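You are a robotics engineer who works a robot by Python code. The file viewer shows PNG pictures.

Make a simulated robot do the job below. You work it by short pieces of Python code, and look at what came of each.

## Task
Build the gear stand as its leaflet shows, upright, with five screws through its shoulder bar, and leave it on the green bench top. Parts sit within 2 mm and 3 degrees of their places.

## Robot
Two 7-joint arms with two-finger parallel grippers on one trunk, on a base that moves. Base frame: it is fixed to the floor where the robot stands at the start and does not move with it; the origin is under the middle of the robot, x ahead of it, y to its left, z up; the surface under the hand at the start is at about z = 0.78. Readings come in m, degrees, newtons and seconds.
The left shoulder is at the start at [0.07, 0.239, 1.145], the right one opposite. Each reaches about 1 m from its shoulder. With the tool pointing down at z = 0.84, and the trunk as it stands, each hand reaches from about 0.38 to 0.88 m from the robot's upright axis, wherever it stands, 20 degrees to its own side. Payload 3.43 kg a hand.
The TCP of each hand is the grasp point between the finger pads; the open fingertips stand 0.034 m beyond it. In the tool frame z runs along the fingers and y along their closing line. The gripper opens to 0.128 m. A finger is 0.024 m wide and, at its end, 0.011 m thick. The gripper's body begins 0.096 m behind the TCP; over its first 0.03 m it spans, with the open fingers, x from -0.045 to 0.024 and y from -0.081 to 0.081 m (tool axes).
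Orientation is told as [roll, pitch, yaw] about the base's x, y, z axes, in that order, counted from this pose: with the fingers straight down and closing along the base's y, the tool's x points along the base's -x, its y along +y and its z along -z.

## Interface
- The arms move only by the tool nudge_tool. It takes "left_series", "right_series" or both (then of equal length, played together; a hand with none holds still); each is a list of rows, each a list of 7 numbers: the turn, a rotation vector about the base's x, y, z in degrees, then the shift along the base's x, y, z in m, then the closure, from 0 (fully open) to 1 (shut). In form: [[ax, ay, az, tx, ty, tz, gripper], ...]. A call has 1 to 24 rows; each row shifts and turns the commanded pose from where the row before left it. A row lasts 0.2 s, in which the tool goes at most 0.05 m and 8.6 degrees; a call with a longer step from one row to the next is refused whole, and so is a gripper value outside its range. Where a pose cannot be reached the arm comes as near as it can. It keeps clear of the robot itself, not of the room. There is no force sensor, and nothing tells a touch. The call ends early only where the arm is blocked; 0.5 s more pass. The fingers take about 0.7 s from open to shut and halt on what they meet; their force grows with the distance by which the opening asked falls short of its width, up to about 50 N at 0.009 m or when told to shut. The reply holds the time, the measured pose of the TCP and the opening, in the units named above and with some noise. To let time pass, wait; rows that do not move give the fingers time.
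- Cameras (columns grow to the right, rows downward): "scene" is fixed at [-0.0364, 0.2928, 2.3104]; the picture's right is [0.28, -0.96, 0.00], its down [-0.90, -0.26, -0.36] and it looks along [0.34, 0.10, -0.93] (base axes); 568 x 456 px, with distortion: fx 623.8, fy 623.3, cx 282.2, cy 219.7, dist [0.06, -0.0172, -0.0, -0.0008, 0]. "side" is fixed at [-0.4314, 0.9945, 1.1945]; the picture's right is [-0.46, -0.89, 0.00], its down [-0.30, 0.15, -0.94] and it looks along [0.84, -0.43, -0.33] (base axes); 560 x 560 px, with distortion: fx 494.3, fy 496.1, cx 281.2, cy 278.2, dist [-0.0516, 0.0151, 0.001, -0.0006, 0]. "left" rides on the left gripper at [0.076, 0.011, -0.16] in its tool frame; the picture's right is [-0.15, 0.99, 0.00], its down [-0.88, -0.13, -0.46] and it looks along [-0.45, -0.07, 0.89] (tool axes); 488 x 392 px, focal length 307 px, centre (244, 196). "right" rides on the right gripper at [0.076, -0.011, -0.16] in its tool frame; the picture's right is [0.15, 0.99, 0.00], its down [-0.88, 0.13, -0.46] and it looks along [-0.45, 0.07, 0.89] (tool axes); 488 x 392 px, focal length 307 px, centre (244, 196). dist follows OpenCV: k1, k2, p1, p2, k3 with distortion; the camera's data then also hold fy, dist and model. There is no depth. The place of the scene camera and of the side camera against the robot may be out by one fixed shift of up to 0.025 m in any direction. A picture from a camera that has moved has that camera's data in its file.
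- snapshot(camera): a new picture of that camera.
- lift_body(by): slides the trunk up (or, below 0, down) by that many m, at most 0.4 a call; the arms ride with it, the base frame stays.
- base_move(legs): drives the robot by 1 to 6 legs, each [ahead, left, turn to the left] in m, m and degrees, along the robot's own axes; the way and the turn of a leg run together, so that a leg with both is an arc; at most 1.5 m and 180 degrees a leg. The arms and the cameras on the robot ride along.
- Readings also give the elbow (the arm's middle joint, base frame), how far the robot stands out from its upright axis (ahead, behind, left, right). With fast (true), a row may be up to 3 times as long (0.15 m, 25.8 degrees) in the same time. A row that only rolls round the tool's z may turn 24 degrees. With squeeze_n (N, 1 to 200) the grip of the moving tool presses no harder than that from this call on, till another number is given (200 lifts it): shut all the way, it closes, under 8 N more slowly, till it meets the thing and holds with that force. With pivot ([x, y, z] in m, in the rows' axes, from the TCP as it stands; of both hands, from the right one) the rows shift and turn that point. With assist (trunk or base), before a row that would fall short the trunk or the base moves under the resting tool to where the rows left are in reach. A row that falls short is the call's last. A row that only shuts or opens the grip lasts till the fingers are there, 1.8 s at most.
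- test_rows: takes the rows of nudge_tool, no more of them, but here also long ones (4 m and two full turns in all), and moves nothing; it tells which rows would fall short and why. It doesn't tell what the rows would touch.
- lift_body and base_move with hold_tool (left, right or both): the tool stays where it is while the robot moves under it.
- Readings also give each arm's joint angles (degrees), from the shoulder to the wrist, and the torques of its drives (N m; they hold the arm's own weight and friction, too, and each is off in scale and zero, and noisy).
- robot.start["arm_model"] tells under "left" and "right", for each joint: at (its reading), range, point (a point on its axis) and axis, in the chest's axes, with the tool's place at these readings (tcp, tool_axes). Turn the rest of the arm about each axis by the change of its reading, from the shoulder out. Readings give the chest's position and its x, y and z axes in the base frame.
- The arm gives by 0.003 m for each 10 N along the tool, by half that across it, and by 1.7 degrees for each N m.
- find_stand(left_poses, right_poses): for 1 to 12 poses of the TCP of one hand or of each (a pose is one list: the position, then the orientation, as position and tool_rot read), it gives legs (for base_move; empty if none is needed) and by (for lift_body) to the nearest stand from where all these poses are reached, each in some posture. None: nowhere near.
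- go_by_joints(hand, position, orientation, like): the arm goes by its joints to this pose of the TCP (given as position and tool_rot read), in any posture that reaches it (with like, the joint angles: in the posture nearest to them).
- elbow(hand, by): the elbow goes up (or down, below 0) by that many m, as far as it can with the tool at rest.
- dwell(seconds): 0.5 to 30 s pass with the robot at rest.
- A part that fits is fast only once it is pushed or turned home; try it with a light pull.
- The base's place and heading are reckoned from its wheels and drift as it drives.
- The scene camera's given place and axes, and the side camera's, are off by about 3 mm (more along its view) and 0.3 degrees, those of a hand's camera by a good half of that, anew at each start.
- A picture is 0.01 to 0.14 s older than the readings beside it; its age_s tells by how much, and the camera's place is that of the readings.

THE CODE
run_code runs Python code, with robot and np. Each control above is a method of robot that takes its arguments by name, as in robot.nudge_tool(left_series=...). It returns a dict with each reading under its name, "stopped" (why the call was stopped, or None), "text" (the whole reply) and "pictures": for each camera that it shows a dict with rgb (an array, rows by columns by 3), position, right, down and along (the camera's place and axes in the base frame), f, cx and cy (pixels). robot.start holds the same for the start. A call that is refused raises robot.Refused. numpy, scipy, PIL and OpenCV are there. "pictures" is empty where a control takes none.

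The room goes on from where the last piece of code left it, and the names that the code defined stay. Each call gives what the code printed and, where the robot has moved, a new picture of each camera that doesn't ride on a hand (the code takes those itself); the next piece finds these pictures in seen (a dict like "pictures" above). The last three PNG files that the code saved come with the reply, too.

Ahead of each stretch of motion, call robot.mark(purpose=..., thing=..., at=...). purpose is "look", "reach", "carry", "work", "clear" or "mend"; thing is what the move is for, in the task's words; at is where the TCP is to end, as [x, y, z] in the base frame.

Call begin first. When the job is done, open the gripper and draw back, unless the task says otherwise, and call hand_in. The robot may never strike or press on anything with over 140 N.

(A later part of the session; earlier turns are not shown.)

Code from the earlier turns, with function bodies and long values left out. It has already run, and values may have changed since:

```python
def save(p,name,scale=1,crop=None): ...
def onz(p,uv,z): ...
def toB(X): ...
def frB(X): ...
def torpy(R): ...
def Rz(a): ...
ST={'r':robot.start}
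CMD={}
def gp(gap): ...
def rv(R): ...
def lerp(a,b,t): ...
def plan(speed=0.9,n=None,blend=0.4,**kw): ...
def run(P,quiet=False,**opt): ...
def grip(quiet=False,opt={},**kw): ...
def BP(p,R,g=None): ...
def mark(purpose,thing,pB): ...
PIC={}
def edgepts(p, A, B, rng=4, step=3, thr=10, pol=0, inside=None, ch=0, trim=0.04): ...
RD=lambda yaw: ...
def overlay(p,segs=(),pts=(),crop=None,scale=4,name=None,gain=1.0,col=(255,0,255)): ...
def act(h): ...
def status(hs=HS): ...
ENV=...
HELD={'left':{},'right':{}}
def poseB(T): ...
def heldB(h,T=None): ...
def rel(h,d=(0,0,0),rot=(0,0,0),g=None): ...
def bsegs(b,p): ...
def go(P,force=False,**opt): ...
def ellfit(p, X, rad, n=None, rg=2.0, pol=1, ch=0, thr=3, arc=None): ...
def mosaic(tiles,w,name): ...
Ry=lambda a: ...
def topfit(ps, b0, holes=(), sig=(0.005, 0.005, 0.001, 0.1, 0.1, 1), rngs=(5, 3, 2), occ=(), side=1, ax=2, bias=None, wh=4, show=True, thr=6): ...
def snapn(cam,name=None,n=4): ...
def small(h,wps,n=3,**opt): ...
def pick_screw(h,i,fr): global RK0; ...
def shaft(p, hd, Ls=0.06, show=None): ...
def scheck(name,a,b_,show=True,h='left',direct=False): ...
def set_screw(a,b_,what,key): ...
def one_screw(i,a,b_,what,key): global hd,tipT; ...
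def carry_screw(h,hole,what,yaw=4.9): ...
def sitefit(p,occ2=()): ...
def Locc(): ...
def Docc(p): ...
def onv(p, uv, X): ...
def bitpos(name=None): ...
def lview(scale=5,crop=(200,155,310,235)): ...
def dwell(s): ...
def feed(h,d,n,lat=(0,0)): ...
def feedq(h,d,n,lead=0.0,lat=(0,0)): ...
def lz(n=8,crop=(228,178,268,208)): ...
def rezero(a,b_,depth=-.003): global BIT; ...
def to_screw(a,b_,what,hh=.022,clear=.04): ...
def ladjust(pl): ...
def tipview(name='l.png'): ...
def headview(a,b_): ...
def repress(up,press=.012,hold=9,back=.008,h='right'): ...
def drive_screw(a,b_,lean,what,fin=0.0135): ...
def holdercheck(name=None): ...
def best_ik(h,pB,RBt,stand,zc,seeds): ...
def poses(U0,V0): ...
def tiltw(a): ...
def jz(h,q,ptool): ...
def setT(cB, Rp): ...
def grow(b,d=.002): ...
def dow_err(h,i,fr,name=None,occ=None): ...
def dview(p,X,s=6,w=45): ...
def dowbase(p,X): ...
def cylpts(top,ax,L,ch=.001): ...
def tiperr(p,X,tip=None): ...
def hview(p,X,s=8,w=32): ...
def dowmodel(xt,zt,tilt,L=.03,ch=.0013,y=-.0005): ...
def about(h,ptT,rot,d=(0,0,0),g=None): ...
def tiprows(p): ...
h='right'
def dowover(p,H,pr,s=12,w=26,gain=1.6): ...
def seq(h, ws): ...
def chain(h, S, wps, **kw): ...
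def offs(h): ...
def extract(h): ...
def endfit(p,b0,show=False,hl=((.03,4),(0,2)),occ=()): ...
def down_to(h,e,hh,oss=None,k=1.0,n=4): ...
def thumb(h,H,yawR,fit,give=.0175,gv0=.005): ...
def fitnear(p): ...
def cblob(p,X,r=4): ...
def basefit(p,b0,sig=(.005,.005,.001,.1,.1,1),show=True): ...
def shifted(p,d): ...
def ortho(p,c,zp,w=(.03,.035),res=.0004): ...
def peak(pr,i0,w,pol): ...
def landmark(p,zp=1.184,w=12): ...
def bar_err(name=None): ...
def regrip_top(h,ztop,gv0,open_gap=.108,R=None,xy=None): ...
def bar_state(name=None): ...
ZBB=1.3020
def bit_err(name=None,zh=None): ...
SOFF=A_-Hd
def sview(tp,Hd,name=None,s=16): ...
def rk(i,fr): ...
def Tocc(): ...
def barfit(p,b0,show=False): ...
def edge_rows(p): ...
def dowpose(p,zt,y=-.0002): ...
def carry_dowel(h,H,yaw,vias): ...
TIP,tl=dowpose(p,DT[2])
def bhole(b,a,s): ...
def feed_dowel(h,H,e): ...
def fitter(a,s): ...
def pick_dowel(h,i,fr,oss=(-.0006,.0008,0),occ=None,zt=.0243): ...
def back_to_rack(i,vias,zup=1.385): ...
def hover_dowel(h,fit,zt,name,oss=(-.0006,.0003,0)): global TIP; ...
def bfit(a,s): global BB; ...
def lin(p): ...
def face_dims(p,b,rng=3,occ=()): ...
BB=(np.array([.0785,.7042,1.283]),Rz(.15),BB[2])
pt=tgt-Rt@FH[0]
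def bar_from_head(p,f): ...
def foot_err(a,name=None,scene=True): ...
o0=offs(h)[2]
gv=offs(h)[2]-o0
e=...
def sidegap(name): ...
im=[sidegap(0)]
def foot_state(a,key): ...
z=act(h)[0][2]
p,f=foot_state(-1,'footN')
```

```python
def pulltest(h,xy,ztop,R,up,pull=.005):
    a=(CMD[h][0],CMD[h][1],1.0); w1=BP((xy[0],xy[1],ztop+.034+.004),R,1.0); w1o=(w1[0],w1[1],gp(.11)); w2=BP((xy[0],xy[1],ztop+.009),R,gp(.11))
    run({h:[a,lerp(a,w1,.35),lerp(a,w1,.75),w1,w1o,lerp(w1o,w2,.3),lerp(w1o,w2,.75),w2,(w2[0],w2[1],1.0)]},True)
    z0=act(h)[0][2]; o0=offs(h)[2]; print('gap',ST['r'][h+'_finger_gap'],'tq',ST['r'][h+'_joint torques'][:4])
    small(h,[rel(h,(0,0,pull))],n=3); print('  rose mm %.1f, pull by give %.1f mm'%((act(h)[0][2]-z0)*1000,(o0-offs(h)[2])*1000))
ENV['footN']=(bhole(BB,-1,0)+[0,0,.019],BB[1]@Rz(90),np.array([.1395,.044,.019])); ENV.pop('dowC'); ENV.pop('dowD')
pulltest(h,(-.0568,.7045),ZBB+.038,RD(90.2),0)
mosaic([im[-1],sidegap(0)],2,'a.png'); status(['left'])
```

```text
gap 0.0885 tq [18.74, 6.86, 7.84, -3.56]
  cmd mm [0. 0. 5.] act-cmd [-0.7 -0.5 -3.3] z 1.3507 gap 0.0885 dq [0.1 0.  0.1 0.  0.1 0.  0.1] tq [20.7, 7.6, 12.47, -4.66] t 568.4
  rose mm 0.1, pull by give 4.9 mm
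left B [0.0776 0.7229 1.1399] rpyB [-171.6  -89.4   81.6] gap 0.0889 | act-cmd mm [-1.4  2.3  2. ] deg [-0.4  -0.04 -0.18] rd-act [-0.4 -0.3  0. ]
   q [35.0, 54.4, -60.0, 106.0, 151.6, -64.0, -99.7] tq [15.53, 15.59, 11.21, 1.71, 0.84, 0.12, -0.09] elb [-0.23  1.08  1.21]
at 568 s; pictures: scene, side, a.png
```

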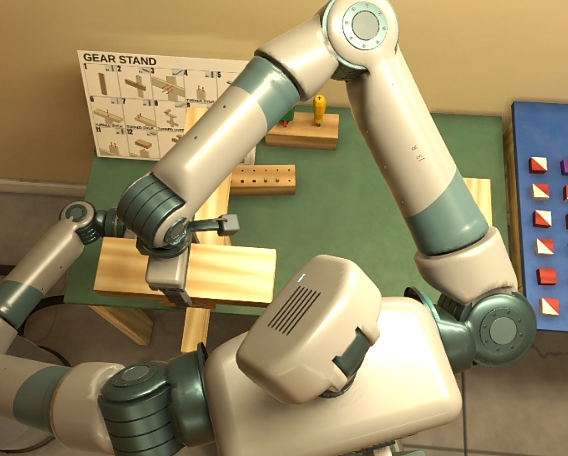

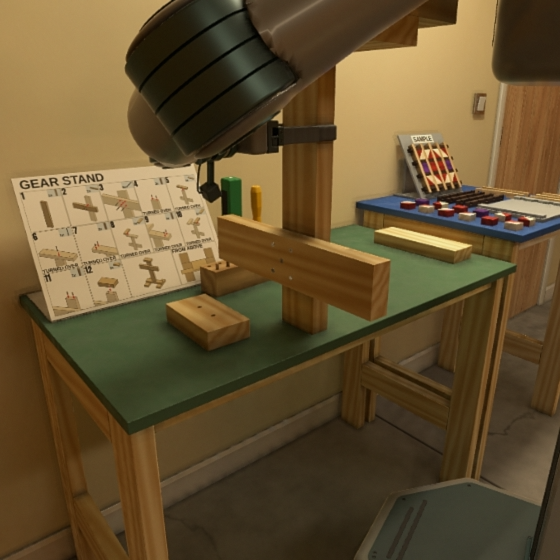

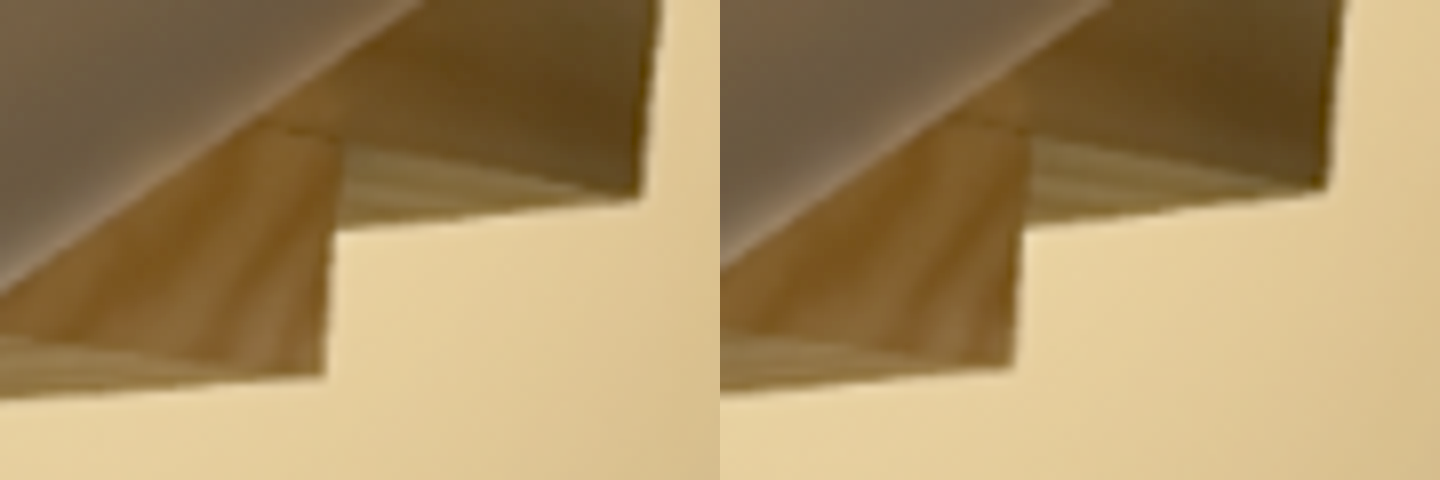

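```python
mark('clear','foot',(-.057,.7045,1.41))
w=rel(h,(0,0,-.0033)); S=seq(h,[(w[0],w[1],1.0),(w[0],w[1],gp(.112))]); xy=rk(2,True); mark('reach','dowel',(*xy,.876))
go(chain(h,S,[BP((-.057,.7045,1.43),RD(90)),BP((.14,.57,1.41),RD(40),gp(.06)),BP((.30,.53,1.22),RD(8),gp(.019)),BP((.34,.58,1.03),RD(5)),BP((xy[0]+.003,xy[1]-.003,.955),RD(4.9)),BP((xy[0]+.0008,xy[1]-.0004,.893),RD(4.9))],speed=.85))
DT=pick_dowel(h,2,True)
VF=[BP((.345,.58,1.03),RD(5)),BP((.33,.55,1.22),RD(5)),BP((.27,.60,1.42),RD(5))]
H=bhole(BB,1,1); carry_dowel(h,H,5,VF)
p=snapn(h,'R121',6); b=barfit(p,BB,True); overlay(p,bsegs(b,p),pts=[frB(bhole(b,1,s)) for s in(1,-1)],scale=2,name='b.png')
for s in (1,-1): e_=ellfit(p,frB(bhole(b,1,s)),.004); print('hole in bar',((toB(e_[2])-b[0])@b[1]*1000).round(2))
```

```text
right q min [  76.   -9. -116.   74.   84.  -88.   50.] max [122.  30. -77. 117. 124. -59.  87.] end [  76.   11. -116.   74.   84.  -59.   82.] err 0.0000 elbow end [0.28 0.34 1.3 ]
near (of 26): r.tip~footN 0.000@1; r.tip~pegF1_ 0.012@26; r.tip~base 0.015@2; r.fin~footN 0.017@1; r.tip~rack 0.020@26; r.tip~pegF5_ 0.029@26
test: 26 rows: every row is in reach
t 574.9 rows 26
right B [0.3324 0.6262 0.8939] rpyB [-0.3  0.1  5.1] gap 0.0194 | act-cmd mm [ 0.7 -1.6  0.9] deg [-0.29  0.05  0.24] rd-act [-0.5 -0.7  0.3]
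   q [76.1, 11.8, -115.2, 74.5, 82.9, -59.8, 82.0] tq [27.57, -1.62, 8.06, 1.03, -0.02, 0.07, -0.15] elb [0.28 0.34 1.31]
rack moved [-0.3 -0.7 -0. ] dowel top in tool mm [ 1.5  1.6 42.1]
  rim: shift [-0.3 -0.1  0. ] score 0.220 top in tool [ 1.8  1.5 42.1]
  cmd mm [ -0.8  -0.8 -17.3] act-cmd [ 0.7 -1.5  1. ] z 0.8767 gap 0.0194 dq [-1.7 -0.6 -0.1 -2.  -0.7  0.9 -0.6] tq [28.04, -1.97, 7.52, 0.84] t 576.1
rack moved [-0.2 -0.9 -0.1] dowel top in tool mm [ 0.7  1.8 24.9]
  rim: shift [-0.4 -0.1  0. ] score 0.155 top in tool [ 1.1  1.8 24.9]
  cmd mm [-0.5  1.1  0. ] act-cmd [ 0.3 -1.2 -0.3] z 0.8754 gap 0.0194 dq [-0.2 -0.1  0.   0.  -0.2  0.   0.1] tq [27.75, -1.12, 8.31, 0.72] t 576.8
rack moved [ 0.2 -0.5 -0.2] dowel top in tool mm [-0.6  0.7 23.6]
  rim: shift [-0.5 -0.1  0. ] score 0.181 top in tool [-0.1  0.7 23.6]
gap 0.0061
right q min [  74.    3. -115.   71.   82.  -93.   81.] max [120.  27. -94. 102. 119. -59.  94.] end [117.   3. -96.  84. 117. -89.  94.] err 0.0001 elbow end [0.24 0.39 1.62]
near (of 23): r.dowel~rack -0.011@1; r.tip~rack 0.006@1; r.tip~pegF1_ 0.017@2; r.dowel~pegF1_ 0.025@1
test: 23 rows: every row is in reach
t 582.4 rows 23
right B [0.2131 0.7269 1.39  ] rpyB [-0.3  0.1  5. ] gap 0.0061 | act-cmd mm [-0.9 -1.6  1. ] deg [-0.28  0.04  0.  ] rd-act [-0.1 -1.   0.7]
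   q [118.2, 3.8, -96.1, 85.5, 118.3, -88.8, 94.1] tq [25.12, 3.9, 9.12, -3.51, -0.06, 0.0, -0.09] elb [0.23 0.39 1.62]
face [0.0782 0.7042 1.2828] d mm [-0.3 -0.  -0.2] deg [ 0.02  0.08 -0.07] bias 0.18 med px 0.04 edges [(0, 60), (2, 60), (3, 16)]
hole in bar [135.48  23.99  19.  ]
hole in bar [135.54 -23.98  19.  ]
at 582 s; pictures: scene, side, c.png, b.png
```

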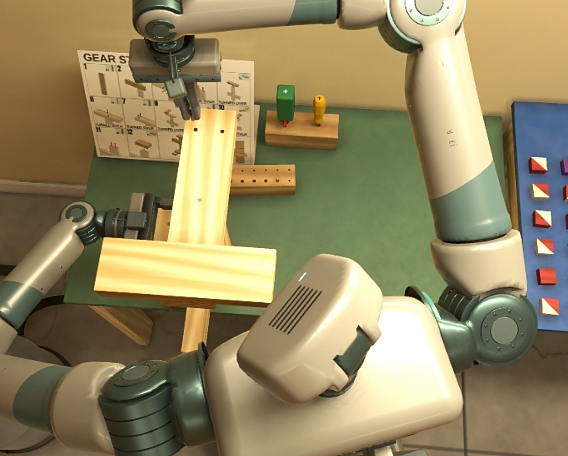

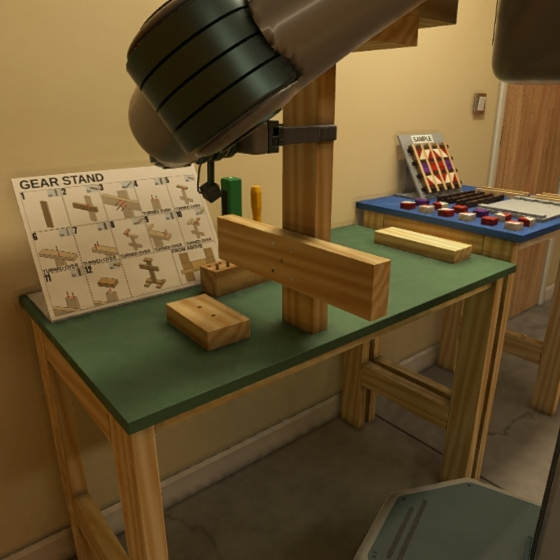

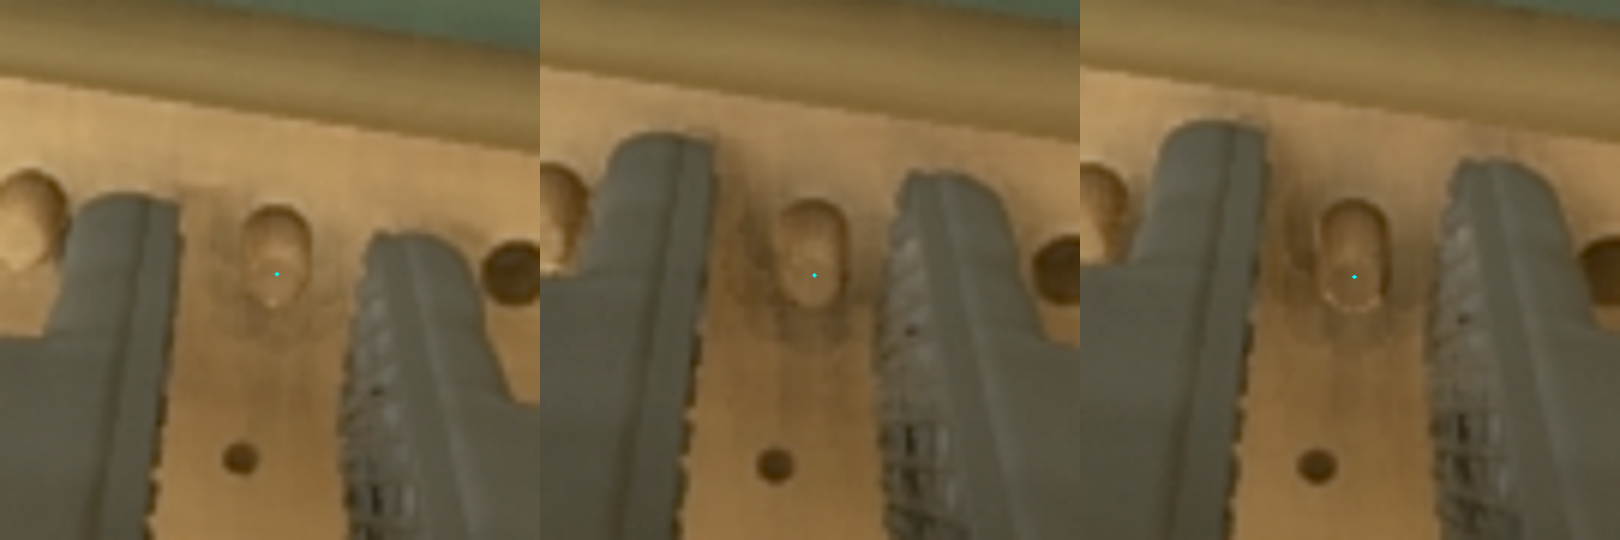

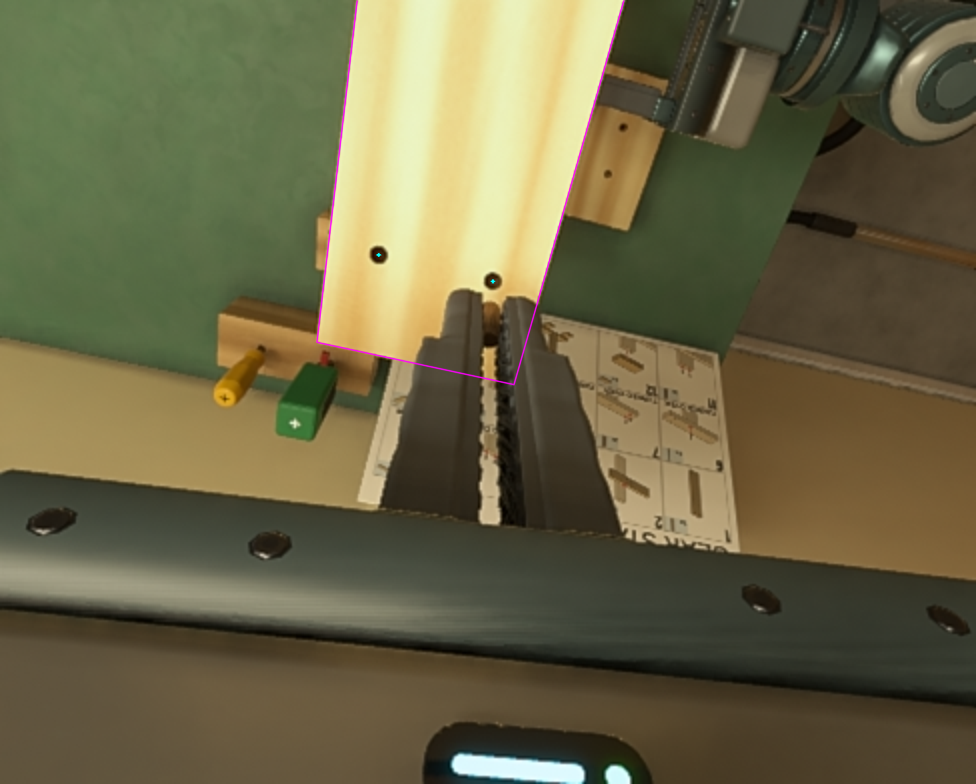

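```python
def hover_dowel(h,fit,zt,name,oss=(-.0004,-.0003,0)):
    global TIP
    p=snapn(h,name,6); H=fit(p); TIP,tl=dowpose(p,zt,y=.0003); TIP[0]+=.0005; e=tiperr(p,H); im=[hview(p,H,8)]; assert abs(tl)<3,'tilted'
    down_to(h,e,.0042,oss=oss)
    for k in range(3):
        p=snapn(h,None,5); H=fit(p); e=tiperr(p,H); tiprows(p); im.append(hview(p,H,8))
        if np.hypot(*e[:2])<.00095 or k==2: break
        small(h,[rel(h,(e[0]*.65,e[1]*.65,min(0,e[2]+.0025)*.5))],n=2)
    mosaic(im,len(im),'a.png'); assert np.hypot(*e[:2])<.001; return H,e
H,e=hover_dowel(h,bfit(1,1),DT[2],'R122')
gv=feed_dowel(h,H,e)
pr_,p=thumb(h,H,RD(5),fitter(1,1),give=.0185,gv0=gv); status(['left'])
```

```text
face [0.0782 0.7042 1.2828] d mm [-0.3 -0.  -0.2] deg [ 0.02  0.08 -0.07] bias 0.19 med px 0.04 edges [(0, 60), (2, 60), (3, 16)]
  rows [150.16 173.67] top x -0.7 tilt -0.8 tip [-1.1  0.3 53.6]
  hole - tip mm [  0.    1.3 -34.8] tilt [-0.04 -0.28]
  cmd mm [ -0.3   0.4 -30.6] act-cmd [-0.1 -0.1 -0.2] z 1.3582 gap 0.0061 dq [-2.4  0.1 -1.2  2.2 -2.4  2.4  1.4] tq [25.0, 2.96, 8.77, -3.81] t 583.6
face [0.0787 0.7048 1.2826] d mm [ 0.5  0.6 -0.1] deg [-0.04 -0.05 -0.  ] bias 0.23 med px 0.04 edges [(0, 55), (2, 66), (3, 21)]
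  hole - tip mm [ 0.  0. -3.] tilt [ 0.01 -0.22]
  rows 143.. [221 219 213 216 197  95  30  73  95  96 100 104 109 107] 169.. [ 34  35  36  31  80 173 206]
  cmd mm [ 0.  0. -7.] act-cmd [-0.9 -1.3  1.1] z 1.3524 gap 0.0061 dq [-0.5  0.1 -0.2  0.4 -0.4  0.5  0.3] tq [24.66, 2.44, 8.38, -3.13] t 584.8
  cmd mm [ 0.   0.  -9.5] act-cmd [-0.6 -1.5  5.7] z 1.3475 gap 0.0061 dq [ 0.3  0.  -1.   0.4  0.1  1.2 -0.1] tq [20.55, 1.13, 4.01, -1.38] t 585.9
  depth mm 7.6
face [0.0797 0.7045 1.2829] d mm [ 1.  -0.3  0.3] deg [ 0.08 -0.01  0.01] bias 0.25 med px 0.04 edges [(0, 55), (2, 66), (3, 25)]
proud mm 13.3 give 19.0 hole in tool [ 0.1  0.1 47.3] tq [5.47, -2.47, -4.77, 2.49] t 589.7
left B [0.0776 0.7234 1.1403] rpyB [-168.7  -89.3   78.9] gap 0.0889 | act-cmd mm [-1.4  2.7  2.4] deg [-0.47  0.01  0.13] rd-act [ 0.  -0.5 -0.4]
   q [34.9, 54.3, -59.9, 105.4, 151.8, -64.3, -99.9] tq [14.75, 13.8, 9.54, 3.01, 0.78, -0.92, -0.15] elb [-0.23  1.08  1.21]
at 590 s; pictures: scene, side, a.png
```

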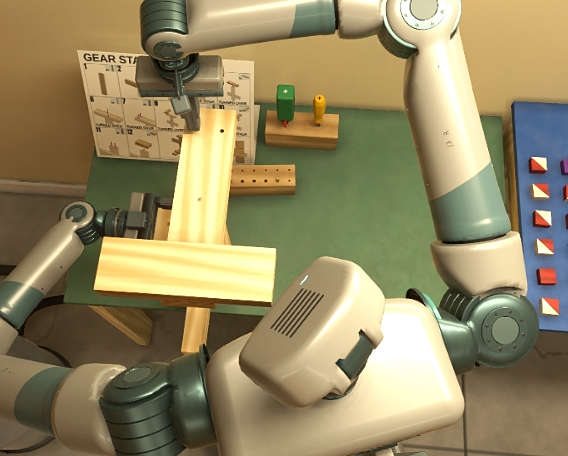

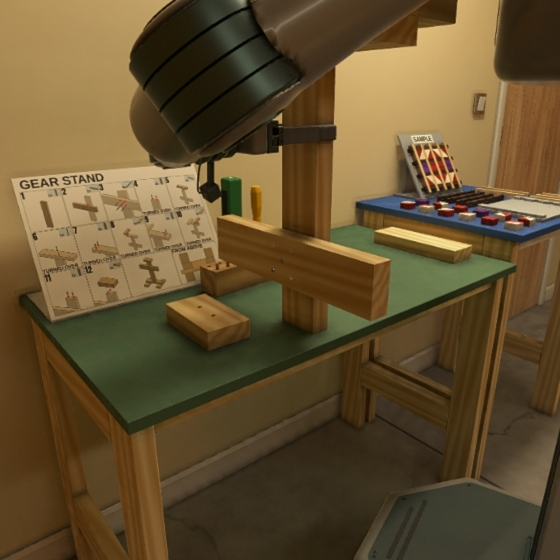

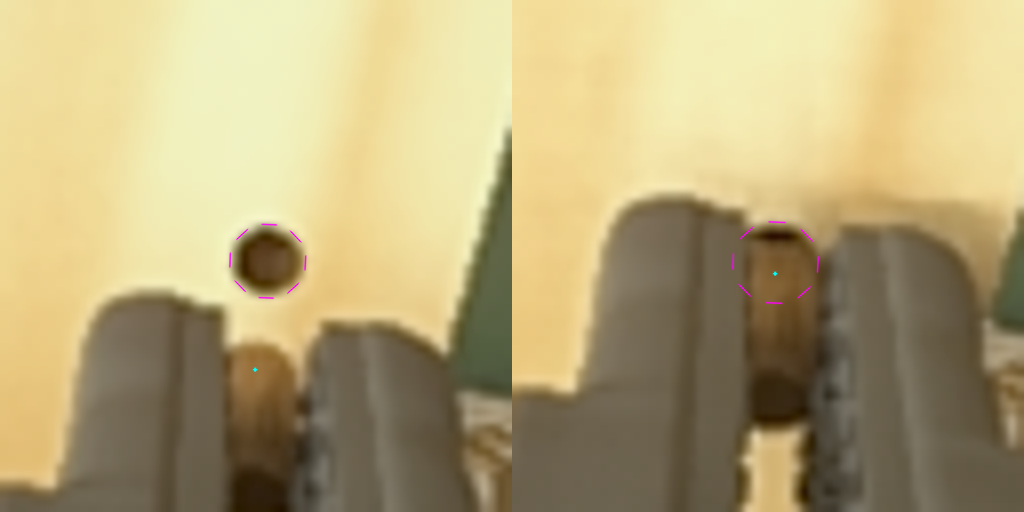

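```python
ENV['dowE']=(bhole(BB,1,1)+[0,0,.0066],np.eye(3),np.array([.004,.004,.0066]))
back_to_rack(1,[BP((.28,.60,1.39),RD(5))]+VF[:2][::-1]); DT=pick_dowel(h,1,True,oss=(0,-.0005,0))
H=bhole(BB,1,-1); carry_dowel(h,H,5,[VF[0],VF[1],BP((.27,.57,1.42),RD(5))])
H,e=hover_dowel(h,bfit(1,-1),DT[2],'R123')
```

```text
right q min [  76.    3. -116.   76.   83.  -89.   81.] max [117.  27. -97. 100. 117. -58.  95.] end [  76.   15. -116.   76.   83.  -58.   81.] err 0.0000 elbow end [0.28 0.32 1.31]
near (of 18): r.tip~dowE 0.008@1; r.tip~pegF1_ 0.009@18; r.tip~base 0.013@1; r.tip~rack 0.020@18
test: 18 rows: every row is in reach
t 593.8 rows 18
right B [0.3336 0.5972 0.8931] rpyB [-0.2  0.2  5.2] gap 0.0192 | act-cmd mm [-1.  -0.4  0.1] deg [-0.22  0.14  0.29] rd-act [-0.4 -0.3  0.1]
   q [76.6, 15.2, -116.4, 78.3, 81.9, -58.6, 82.5] tq [27.63, 0.01, 7.74, 1.01, -0.05, 0.02, -0.03] elb [0.29 0.31 1.31]
rack moved [-0.5 -1.1  0.7] dowel top in tool mm [ 0.1 -0.2 41.3]
  rim: shift [-0.2  0.   0. ] score 0.216 top in tool [ 0.2 -0.2 41.3]
  cmd mm [ -1.   -0.3 -17. ] act-cmd [-0.8 -0.7 -0.4] z 0.8756 gap 0.0192 dq [-1.6 -0.4 -0.1 -1.7 -0.9  0.9 -0.4] tq [28.1, -0.7, 7.53, 0.56] t 595.0
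rack moved [ 0.1 -0.2 -0.1] dowel top in tool mm [-1.4  1.1 23.8]
  rim: shift [-0.3  0.   0. ] score 0.185 top in tool [-1.1  1.1 23.8]
gap 0.0061
right q min [  75.    9. -116.   75.   81.  -92.   82.] max [121.  28. -95. 102. 120. -58.  96.] end [118.  10. -96.  93. 118. -88.  96.] err 0.0001 elbow end [0.25 0.34 1.62]
near (of 22): r.dowel~rack -0.011@1; r.tip~rack 0.006@1
test: 22 rows: every row is in reach
t 600.8 rows 22
right B [0.2145 0.6803 1.3904] rpyB [-0.1 -0.1  5.2] gap 0.0061 | act-cmd mm [ 0.3 -0.8  1.9] deg [-0.07 -0.13  0.17] rd-act [-0.9 -0.8  0.5]
   q [119.8, 10.2, -96.8, 93.8, 118.9, -87.3, 95.4] tq [24.45, 1.73, 8.54, -3.41, -0.16, 0.04, -0.05] elb [0.24 0.34 1.63]
face [0.0787 0.7048 1.2827] d mm [ 0.  -0.   0.1] deg [ 0.02 -0.03  0.11] bias 0.28 med px 0.03 edges [(0, 74), (2, 56)]
  rows [151.12 174.82] top x -1.7 tilt -0.5 tip [-1.9  0.3 53.8]
  hole - tip mm [ -1.8   0.6 -34.9] tilt [ 0.13 -0.07]
  cmd mm [ -1.3   0.3 -30.7] act-cmd [ 0.7 -0.4 -0.3] z 1.3576 gap 0.0061 dq [-2.4 -0.1 -1.2  2.3 -2.5  2.5  1.6] tq [24.55, 2.21, 9.22, -3.26] t 602.1
face [0.0787 0.7041 1.2828] d mm [ 0.  -0.7  0.1] deg [ 0.01  0.02 -0.06] bias 0.26 med px 0.02 edges [(0, 78), (2, 51)]
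  hole - tip mm [-0.9 -0.9 -2. ] tilt [ 0.07 -0.08]
  rows 143.. [216 212 208 211 178  83  21  54  80  81  85  94  99  99] 169.. [ 35  32  30  27  19  76 171]
  cmd mm [-0.6 -0.6  0. ] act-cmd [ 0.9 -0.8  0.5] z 1.3583 gap 0.0061 dq [ 0.   0.2  0.   0.4 -0.1  0.1  0.2] tq [25.37, 1.67, 9.41, -2.54] t 602.6
face [0.0786 0.7041 1.2834] d mm [-0.   0.   0.6] deg [ 0.08 -0.1   0.02] bias 0.35 med px 0.03 edges [(0, 80), (2, 50)]
  hole - tip mm [-0.6  0.1 -2. ] tilt [ 0.14 -0.05]
  rows 143.. [210 205 193 192 195 196 105  34  63  83  86  94  98  96] 169.. [ 33  31  30  27  19  73 163]
at 603 s; pictures: scene, side, c.png, a.png
```

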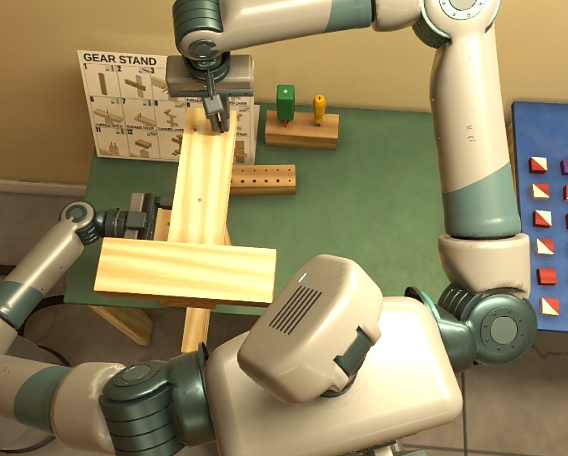

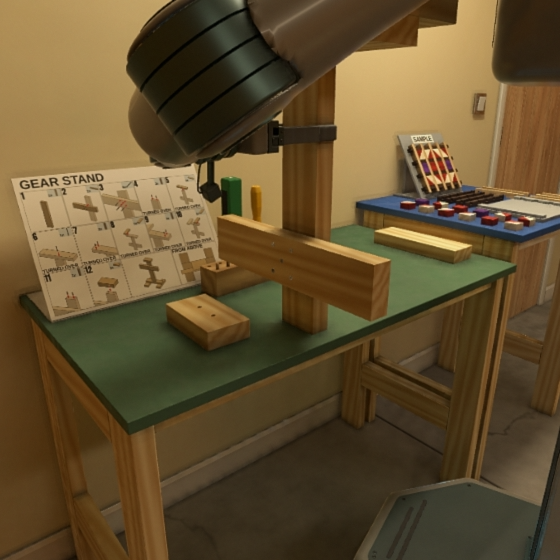

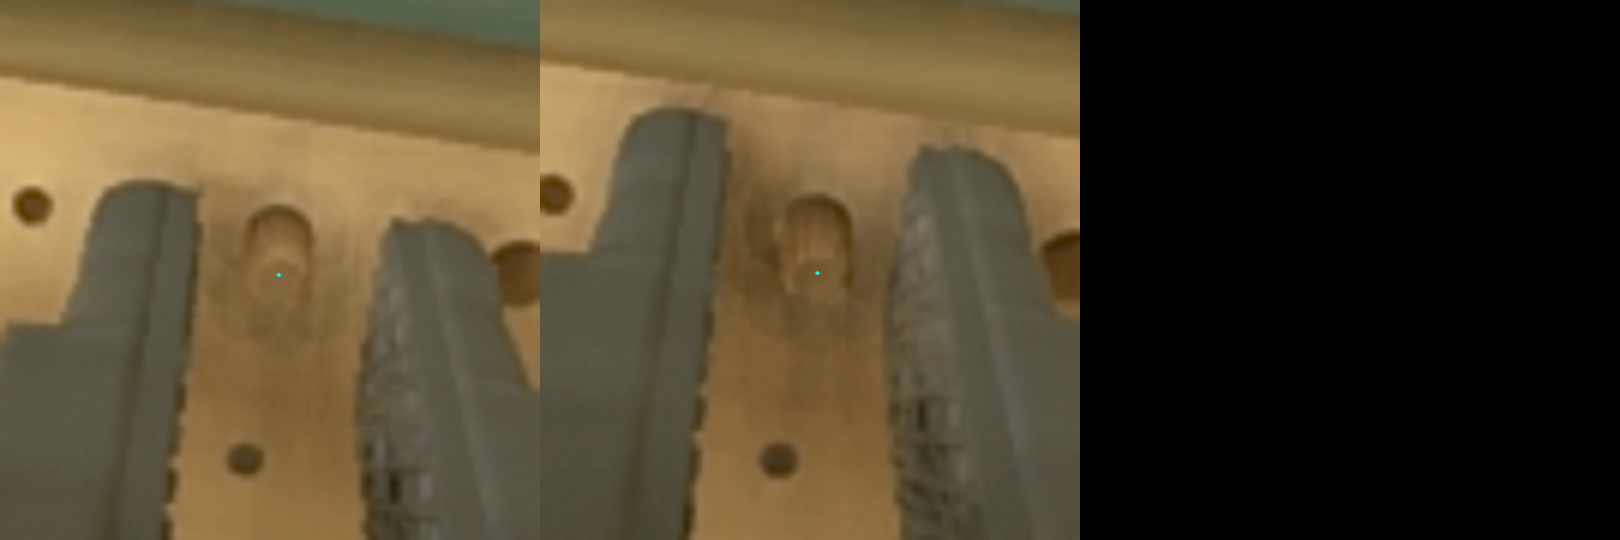

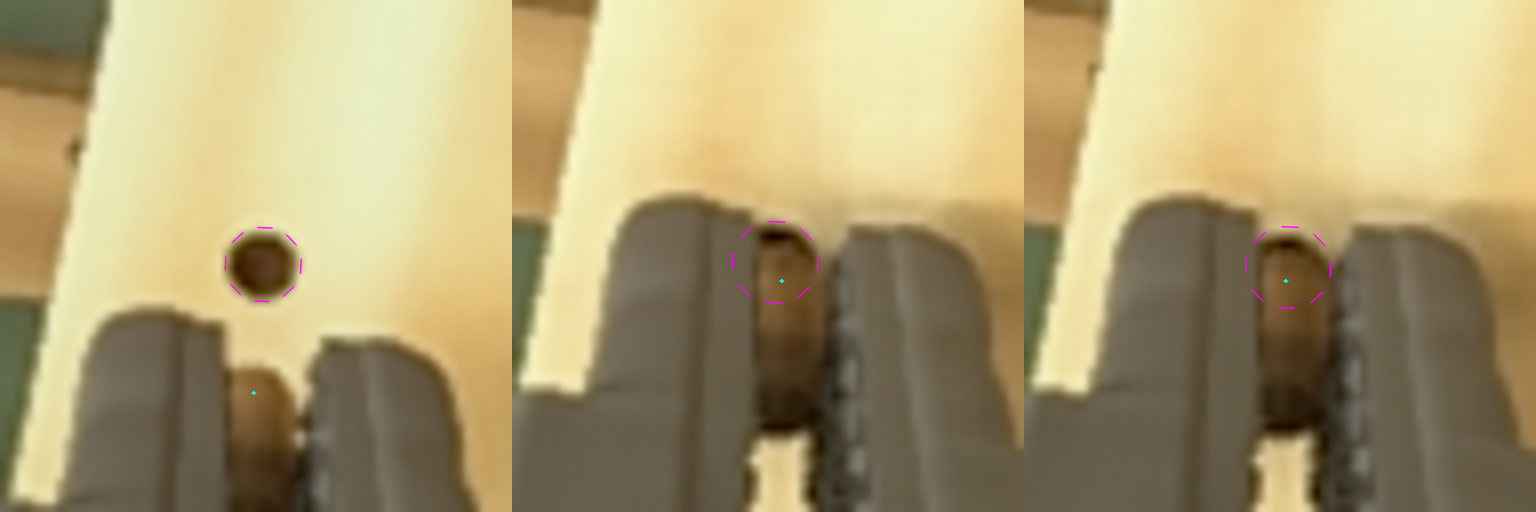

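```python
gv=feed_dowel(h,H,e)
pr_,p=thumb(h,H,RD(5),fitter(1,-1),give=.0185,gv0=gv)
assert pr_<.0145
ENV['dowF']=(bhole(BB,1,-1)+[0,0,.0066],np.eye(3),np.array([.004,.004,.0066]))
fb=(np.array([.2507,.0955,.7985]),Rz(.4),np.array([.1395,.044,.019]))
for k in ('R97','R98','R109','R110','R101'): print(k,face_dims(lin(PIC[k]),fb,rng=5))
print('scene',face_dims(lin(PIC['S116']),fb,rng=4))
mark('reach','foot',(fb[0][0],fb[0][1],.822)); c=toB(CMD[h][0])
go(plan(right=[BP((c[0],c[1],1.385),RD(5)),BP((.25,.50,1.36),RD(5),gp(.06)),BP((.25,.16,1.10),RD(1),gp(.122)),BP((.205,fb[0][1],1.0),RD(.4))],speed=0.9))
p=snapn('right','R124',6); b=topfit([p],fb,sig=(.005,.005,.0003,.1,.1,1)); overlay(p,bsegs(b,p),scale=2,name='a.png'); print(face_dims(lin(p),fb,rng=5))
```

```text
cmd mm [-0.2  0.  -6. ] act-cmd [ 0.7 -1.1  0.3] z 1.3522 gap 0.0061 dq [-0.4  0.1 -0.2  0.4 -0.4  0.4  0.3] tq [25.92, 1.88, 8.28, -3.1] t 603.8
  cmd mm [ 0.   0.  -9.5] act-cmd [ 0.4 -0.8  5.1] z 1.3474 gap 0.0061 dq [ 0.  -0.1 -0.9  0.4 -0.4  1.1  0.1] tq [20.77, -0.33, 6.3, -0.8] t 604.8
  depth mm 9.0
face [0.0786 0.7035 1.2837] d mm [ 0.  -0.6  0.3] deg [0.01 0.33 0.32] bias 0.24 med px 0.03 edges [(0, 81), (2, 50)]
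proud mm 13.4 give 18.3 hole in tool [-0.7  0.5 47.4] tq [6.03, -3.73, -4.22, 2.01] t 608.9
R97 [ 136.64 -141.75   45.58     nan]
R98 [nan nan nan nan]
R109 [ 136.47 -142.21   45.78     nan]
R110 [ 136.99 -142.     44.35  -43.6 ]
R101 [nan nan nan nan]
scene [ 135.41 -143.57   42.81  -44.93]
right q min [  92.   10. -128.   95.   67.  -87.   60.] max [119.  91. -97. 133. 117. -62.  97.] end [  92.   91. -128.  126.   67.  -62.   60.] err 0.0000 elbow end [ 0.03 -0.14  1.4 ]
near (of 19): r.tip~dowF 0.008@1; r.tip~base 0.015@1
test: 19 rows: every row is in reach
t 613.9 rows 19
right B [0.2059 0.0942 1.0011] rpyB [ 0.  -0.2  0.5] gap 0.1218 | act-cmd mm [ 0.9 -1.3  1.1] deg [ 0.01 -0.18  0.15] rd-act [-0.4 -0.3 -0.3]
   q [89.6, 92.3, -124.1, 127.0, 67.3, -62.9, 59.0] tq [6.4, -0.55, 7.68, 2.94, -0.08, -0.04, -0.04] elb [ 0.03 -0.15  1.4 ]
face [0.2481 0.096  0.7985] d mm [-2.6  0.5 -0. ] deg [-0.   -0.   -0.02] bias 0.17 med px 0.02 edges [(0, 86), (1, 39), (2, 87)]
[    nan -142.12   44.47  -43.37]
at 614 s; pictures: scene, side, a.png
```

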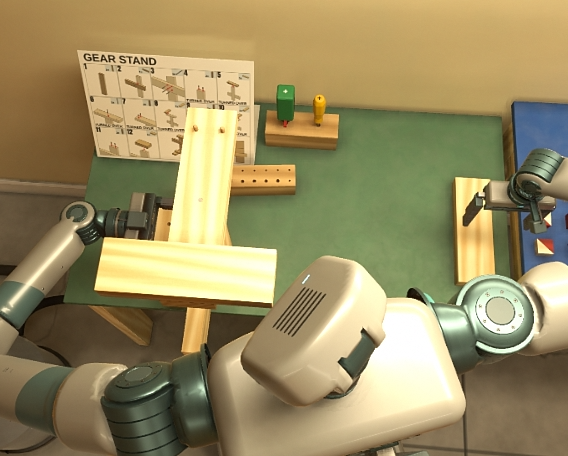

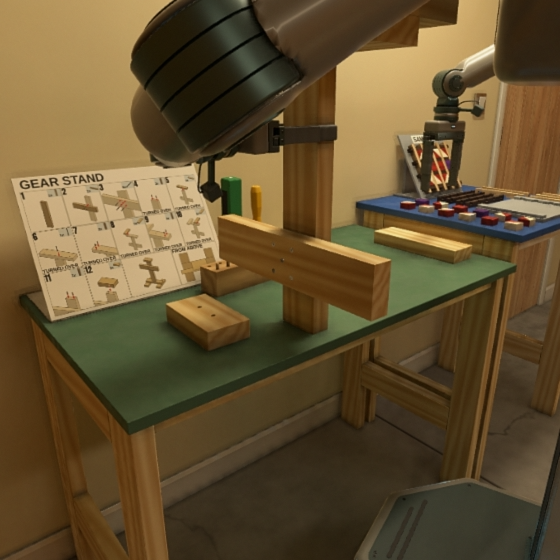

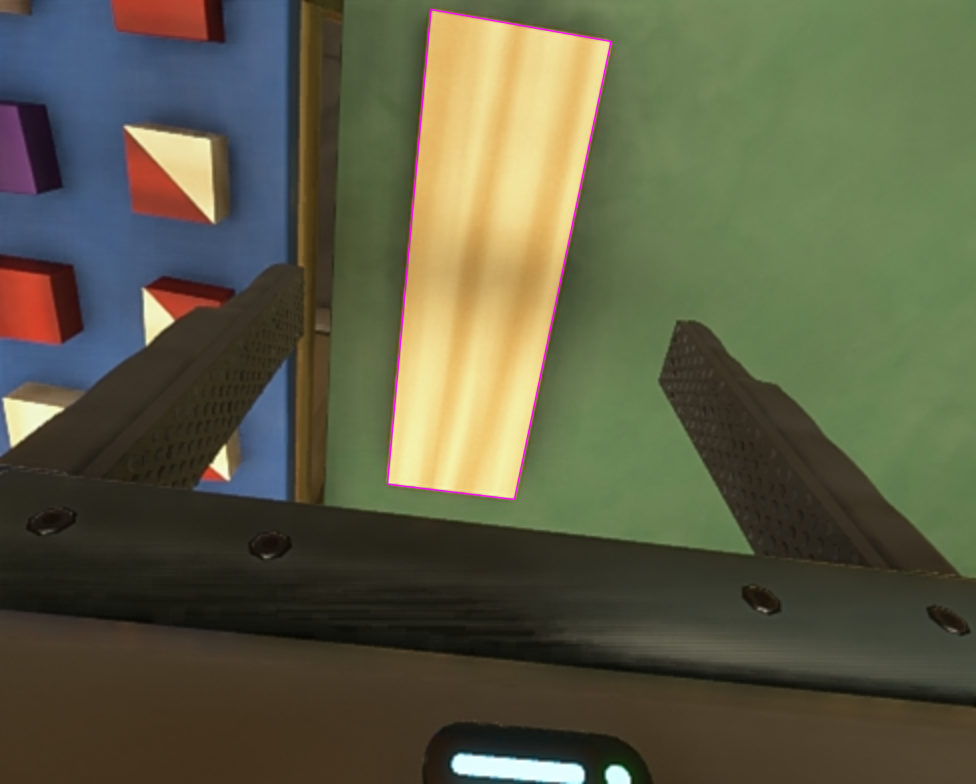

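```python
fb=(np.array([.2481,.0960,.7985]),b[1],b[2]); ENV['footL']=fb; yf=np.degrees(np.arctan2(b[1][1,0],b[1][0,0]))
g=np.array([fb[0][0],fb[0][1],.822])
go(plan(right=[BP(g+[0,0,.06],RD(yf)),BP(g,RD(yf))],speed=0.6))
p=snapn('right','R125',4); b=topfit([p],fb,sig=(.0001,.005,.001,.1,.1,1)); t,R=poseB(p['tcp']); dt1=(b[0]-t)@R; print('foot in tool',(dt1*1000).round(1))
assert abs(dt1[1])<.004
grip(right=1.0)
p=snapn('right','R126',4); b=topfit([p],b,sig=(.0001,.005,.001,.1,.1,1)); t,R=poseB(p['tcp']); dt2=(b[0]-t)@R; print('foot in tool',(dt2*1000).round(1),np.degrees(rv(R.T@b[1]@Ry(180))).round(2))
print('scene',face_dims(lin(snapn('scene',None,8)),(np.array([.2507,.0955,.7985]),Rz(.4),np.array([.1395,.044,.019])),rng=4))
```

```text
right q min [  71.   69. -132.  101.   61.  -63.   60.] max [  89.   91. -124.  127.   67.  -35.   69.] end [  71.   69. -132.  101.   61.  -35.   69.] err 0.0000 elbow end [ 0.16 -0.06  1.34]
near (of 8): r.tip~bench 0.008@8; r.tip~footL 0.017@8; r.fin~footL 0.020@8
test: 8 rows: every row is in reach
t 616.1 rows 8
right B [0.2457 0.096  0.8221] rpyB [-0.  -0.1  0.6] gap 0.1218 | act-cmd mm [-2.4  0.   0.1] deg [-0.04 -0.15  0.19] rd-act [-0.5 -0.  -0.5]
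   q [62.2, 71.6, -120.2, 101.2, 60.3, -38.4, 65.7] tq [11.57, 8.38, 6.48, 1.89, -0.01, -0.03, -0.02] elb [ 0.14 -0.07  1.33]
face [0.2481 0.0963 0.7983] d mm [-0.   0.3 -0.2] deg [-0.    0.03  0.07] bias 0.22 med px 0.02 edges [(0, 92), (2, 85)]
foot in tool [-2.3  0.3 23.8]
t 617.1 rows 1
right B [0.2462 0.096  0.8219] rpyB [-0.1 -0.1  0.5] gap 0.0887 | act-cmd mm [-1.9  0.  -0.1] deg [-0.05 -0.11  0.14] rd-act [-0.7 -0.1  1. ]
   q [62.3, 71.6, -120.2, 101.1, 60.4, -38.4, 65.5] tq [13.78, 9.25, 5.79, 2.56, -0.02, 0.13, -0.05] elb [ 0.14 -0.07  1.33]
face [0.2481 0.096  0.7981] d mm [-0.  -0.3 -0.2] deg [-0.    0.02 -0.06] bias 0.23 med px 0.02 edges [(0, 65), (2, 53)]
foot in tool [-1.9 -0.1 23.8] [-0.05  0.15  0.13]
scene [ 135.51 -137.21   42.65  -44.72]
at 617 s; pictures: scene, side
```

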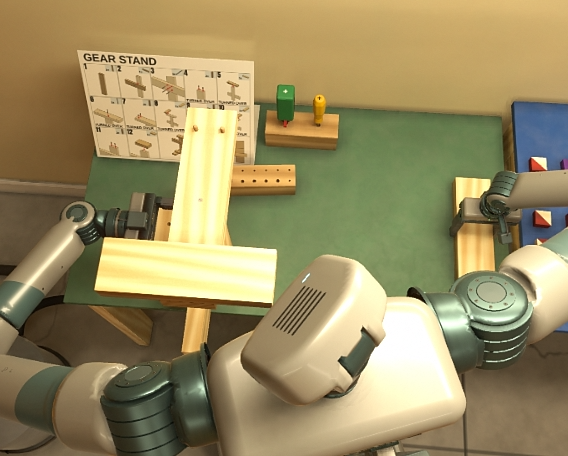

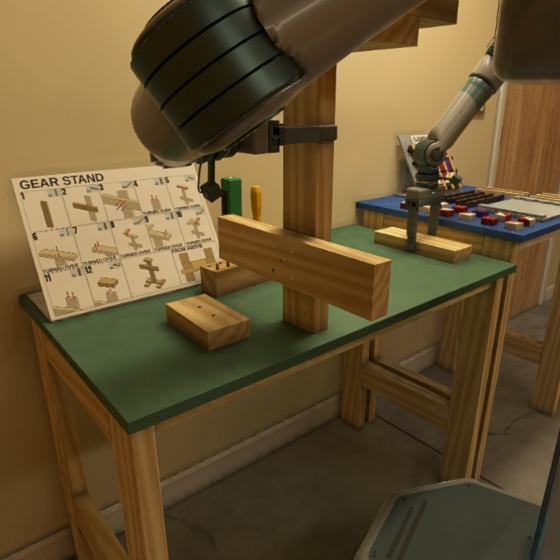

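```python
BB=(np.array([.0785,.7042,1.283]),Rz(.15),BB[2]); ENV['base']=BB
ps=lin(snapn('scene','S126',10)); dfar=face_dims(ps,(BB[0]+SOFF+BB[1]@[.1355,0,0],BB[1],np.array([.0445,.0445,.019]))); print('bar far end in scene',dfar)
ENV.pop('footL'); FH=(np.array([-.0021,0,.0239]),R.T@b[1],np.array([.1395,.044,.019])); HELD[h]={'foot':FH}
Rt=BB[1]@Rz(90)@FH[1].T; tgt=bhole(BB,1,0)+[0,0,.019]; pt=tgt-Rt@FH[0]; print(pt,torpy(Rt))
mark('carry','foot',pt)
go(plan(right=[rel(h,(0,0,.12)),BP((.32,.22,1.10),RD(35)),BP((.33,.44,1.395),RD(80)),BP(pt+[.015,-.04,.055],Rt),BP(pt+[0,0,.045],Rt),BP(pt+[0.0003,.0005,.0214],Rt)],speed=.8))
p=snapn('right','R127',6); save(p,'a.png',2); ps=snapn('scene','S127',10); overlay(ps,crop=(100,50,320,200),scale=5,name='b.png')
```

```text
bar far end in scene [ 43.6     nan  43.   -47.37]
[0.214  0.7024 1.3449] [-0.0516 -0.1498 90.2798]
right q min [  62.    7. -120.   90.   61.  -98.    8.] max [113.  81. -89. 121. 113. -39.  65.] end [111.   7. -90.  91. 111. -92.  13.] err 0.0001 elbow end [0.26 0.37 1.58]
near (of 27): r.foot~dowF 0.009@27; r.foot~dowE 0.010@27; r.foot~bench 0.016@1; r.foot~base 0.021@27; r.tip~bench 0.026@1
test: 27 rows: every row is in reach
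t 624.7 rows 27
right B [0.2138 0.7017 1.3683] rpyB [ 0.  -0.2 90.2] gap 0.0887 | act-cmd mm [-0.4 -1.2  2. ] deg [ 0.02  0.08 -0.11] rd-act [-0.3  0.1  0.3]
   q [112.6, 8.0, -90.8, 92.0, 112.3, -91.2, 13.4] tq [28.88, 3.33, 11.26, -2.72, 0.0, -0.08, -0.04] elb [0.26 0.36 1.58]
at 625 s; pictures: scene, side, a.png, b.png
```

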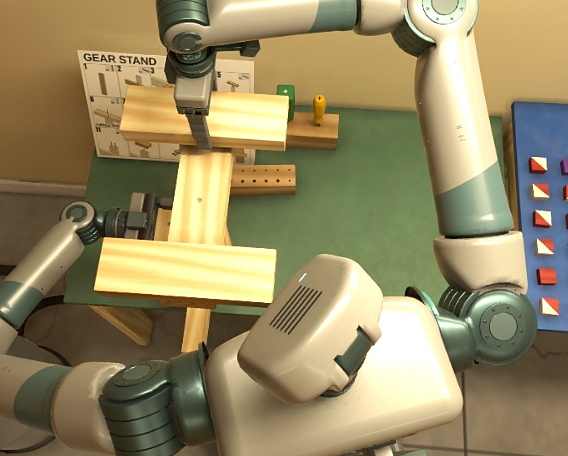

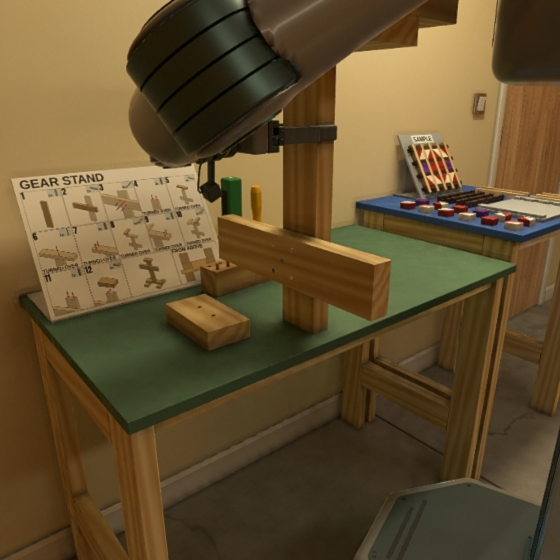

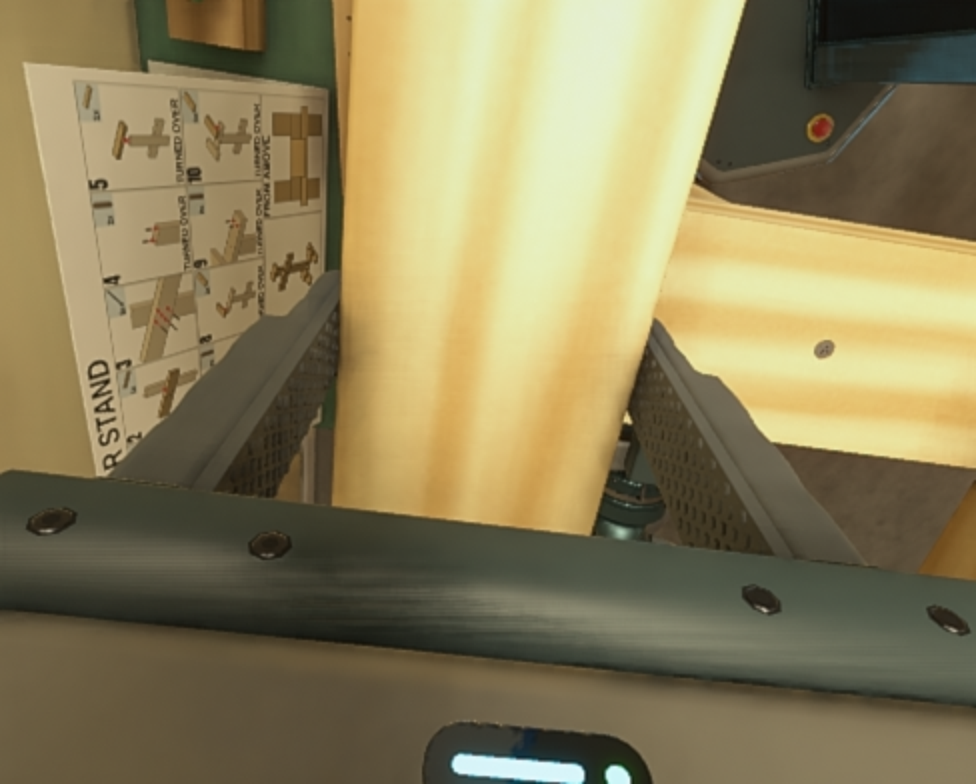

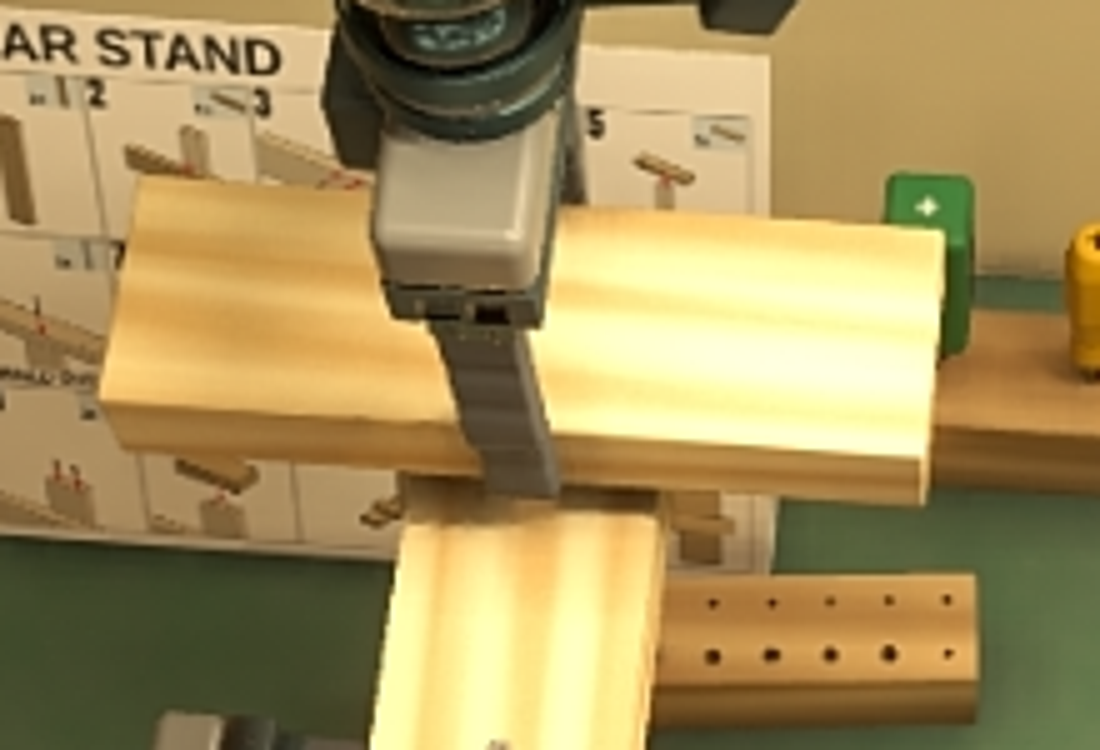

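```python
def vedge(q,u0,u1,v,z,inside_v,rng=3,thr=15):
    uv=edgepts(q,frB((u0,v,z)+SOFF),frB((u1,v,z)+SOFF),rng,step=1,thr=thr,pol=1,inside=frB(((u0+u1)/2,inside_v,z)+SOFF),trim=.02)
    Y=toB(onz(q,uv,z))-SOFF; return np.median(Y[:,1]),len(Y),np.std(Y[:,1])*1000
def foot_err2(a,name=None,scene=True):
    p=snapn('right',name,4); t,R=poseB(p['tcp']); f=heldB('right',(t,R))['foot']; X,out=bar_from_head(p,f)
    yb_=out[0][1]*.5+.075; vb=(X[1]+out[0][0]+out[1][0])/3; Hc=np.array([X[0]+a*.1355,vb+a*.1355*np.radians(yb_),ZBB]); e=Hc-(f[0]-f[1][:,2]*.019)
    print('  bar - foot underside mm',(e*1000).round(1),'foot yaw %.2f'%(np.degrees(np.arctan2(f[1][1,0],f[1][0,0]))-90))
    if scene:
        q=lin(snapn('scene',None,8)); vf=vedge(q,.18,.25,f[0][1]-.14,f[0][2]-.019,.7); vb_=vedge(lin(PIC['S126']),.18,.25,.66,ZBB-.038,.7); print('  scene: foot end',np.round(vf,4),'bar edge',np.round(vb_,4),'v error %.1f'%((vb_[0]+.0445-vf[0]-.14)*1000))
    return e,p,f
e,p,f=foot_err2(1)
print('near foot, for comparison:',vedge(lin(PIC['S126']),-.09,-.02,.564,ZBB,.7),vedge(lin(PIC['S116']),-.09,-.02,.66,ZBB-.038,.7))
```

```text
head [0.0774 0.704  1.302 ] edges [[0.7045, 0.1393, 28.0, 0.0986], [0.704, 0.0296, 58.0, 0.2584]]
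  bar - foot underside mm [ -0.9   0.7 -23.4] foot yaw 0.04
  scene: foot end [ 0.5639 34.      0.2775] bar edge [ 0.6577 27.      0.3576] v error -1.6
near foot, for comparison: (np.float64(0.5642634562085449), 37, np.float64(0.2280359467572473)) (np.float64(0.6594816079502699), 33, np.float64(0.8460788201272382))
at 625 s; pictures: none, as the robot has not moved
```

```python
small(h,[rel(h,(-.0006,-.0007,-.003)),rel(h,(-.0006,-.0007,-.0075))],n=3)
e,p,f=foot_err2(1)
```

```text
cmd mm [-0.6 -0.7 -7.5] act-cmd [ 0.9 -1.9  1.7] z 1.3605 gap 0.0887 dq [-0.6  0.1 -0.3  0.7 -0.7  0.4  0.3] tq [27.65, 1.55, 10.52, -3.08] t 625.7
  head [0.0779 0.7038 1.302 ] edges [[0.7041, 0.162, 27.0, 0.1011], [0.7037, 0.0687, 53.0, 0.1906]]
  bar - foot underside mm [ -1.1   1.8 -15.6] foot yaw 0.02
  scene: foot end [ 0.5629 33.      0.2666] bar edge [ 0.6577 27.      0.3576] v error -0.6
at 626 s; pictures: scene, side
```

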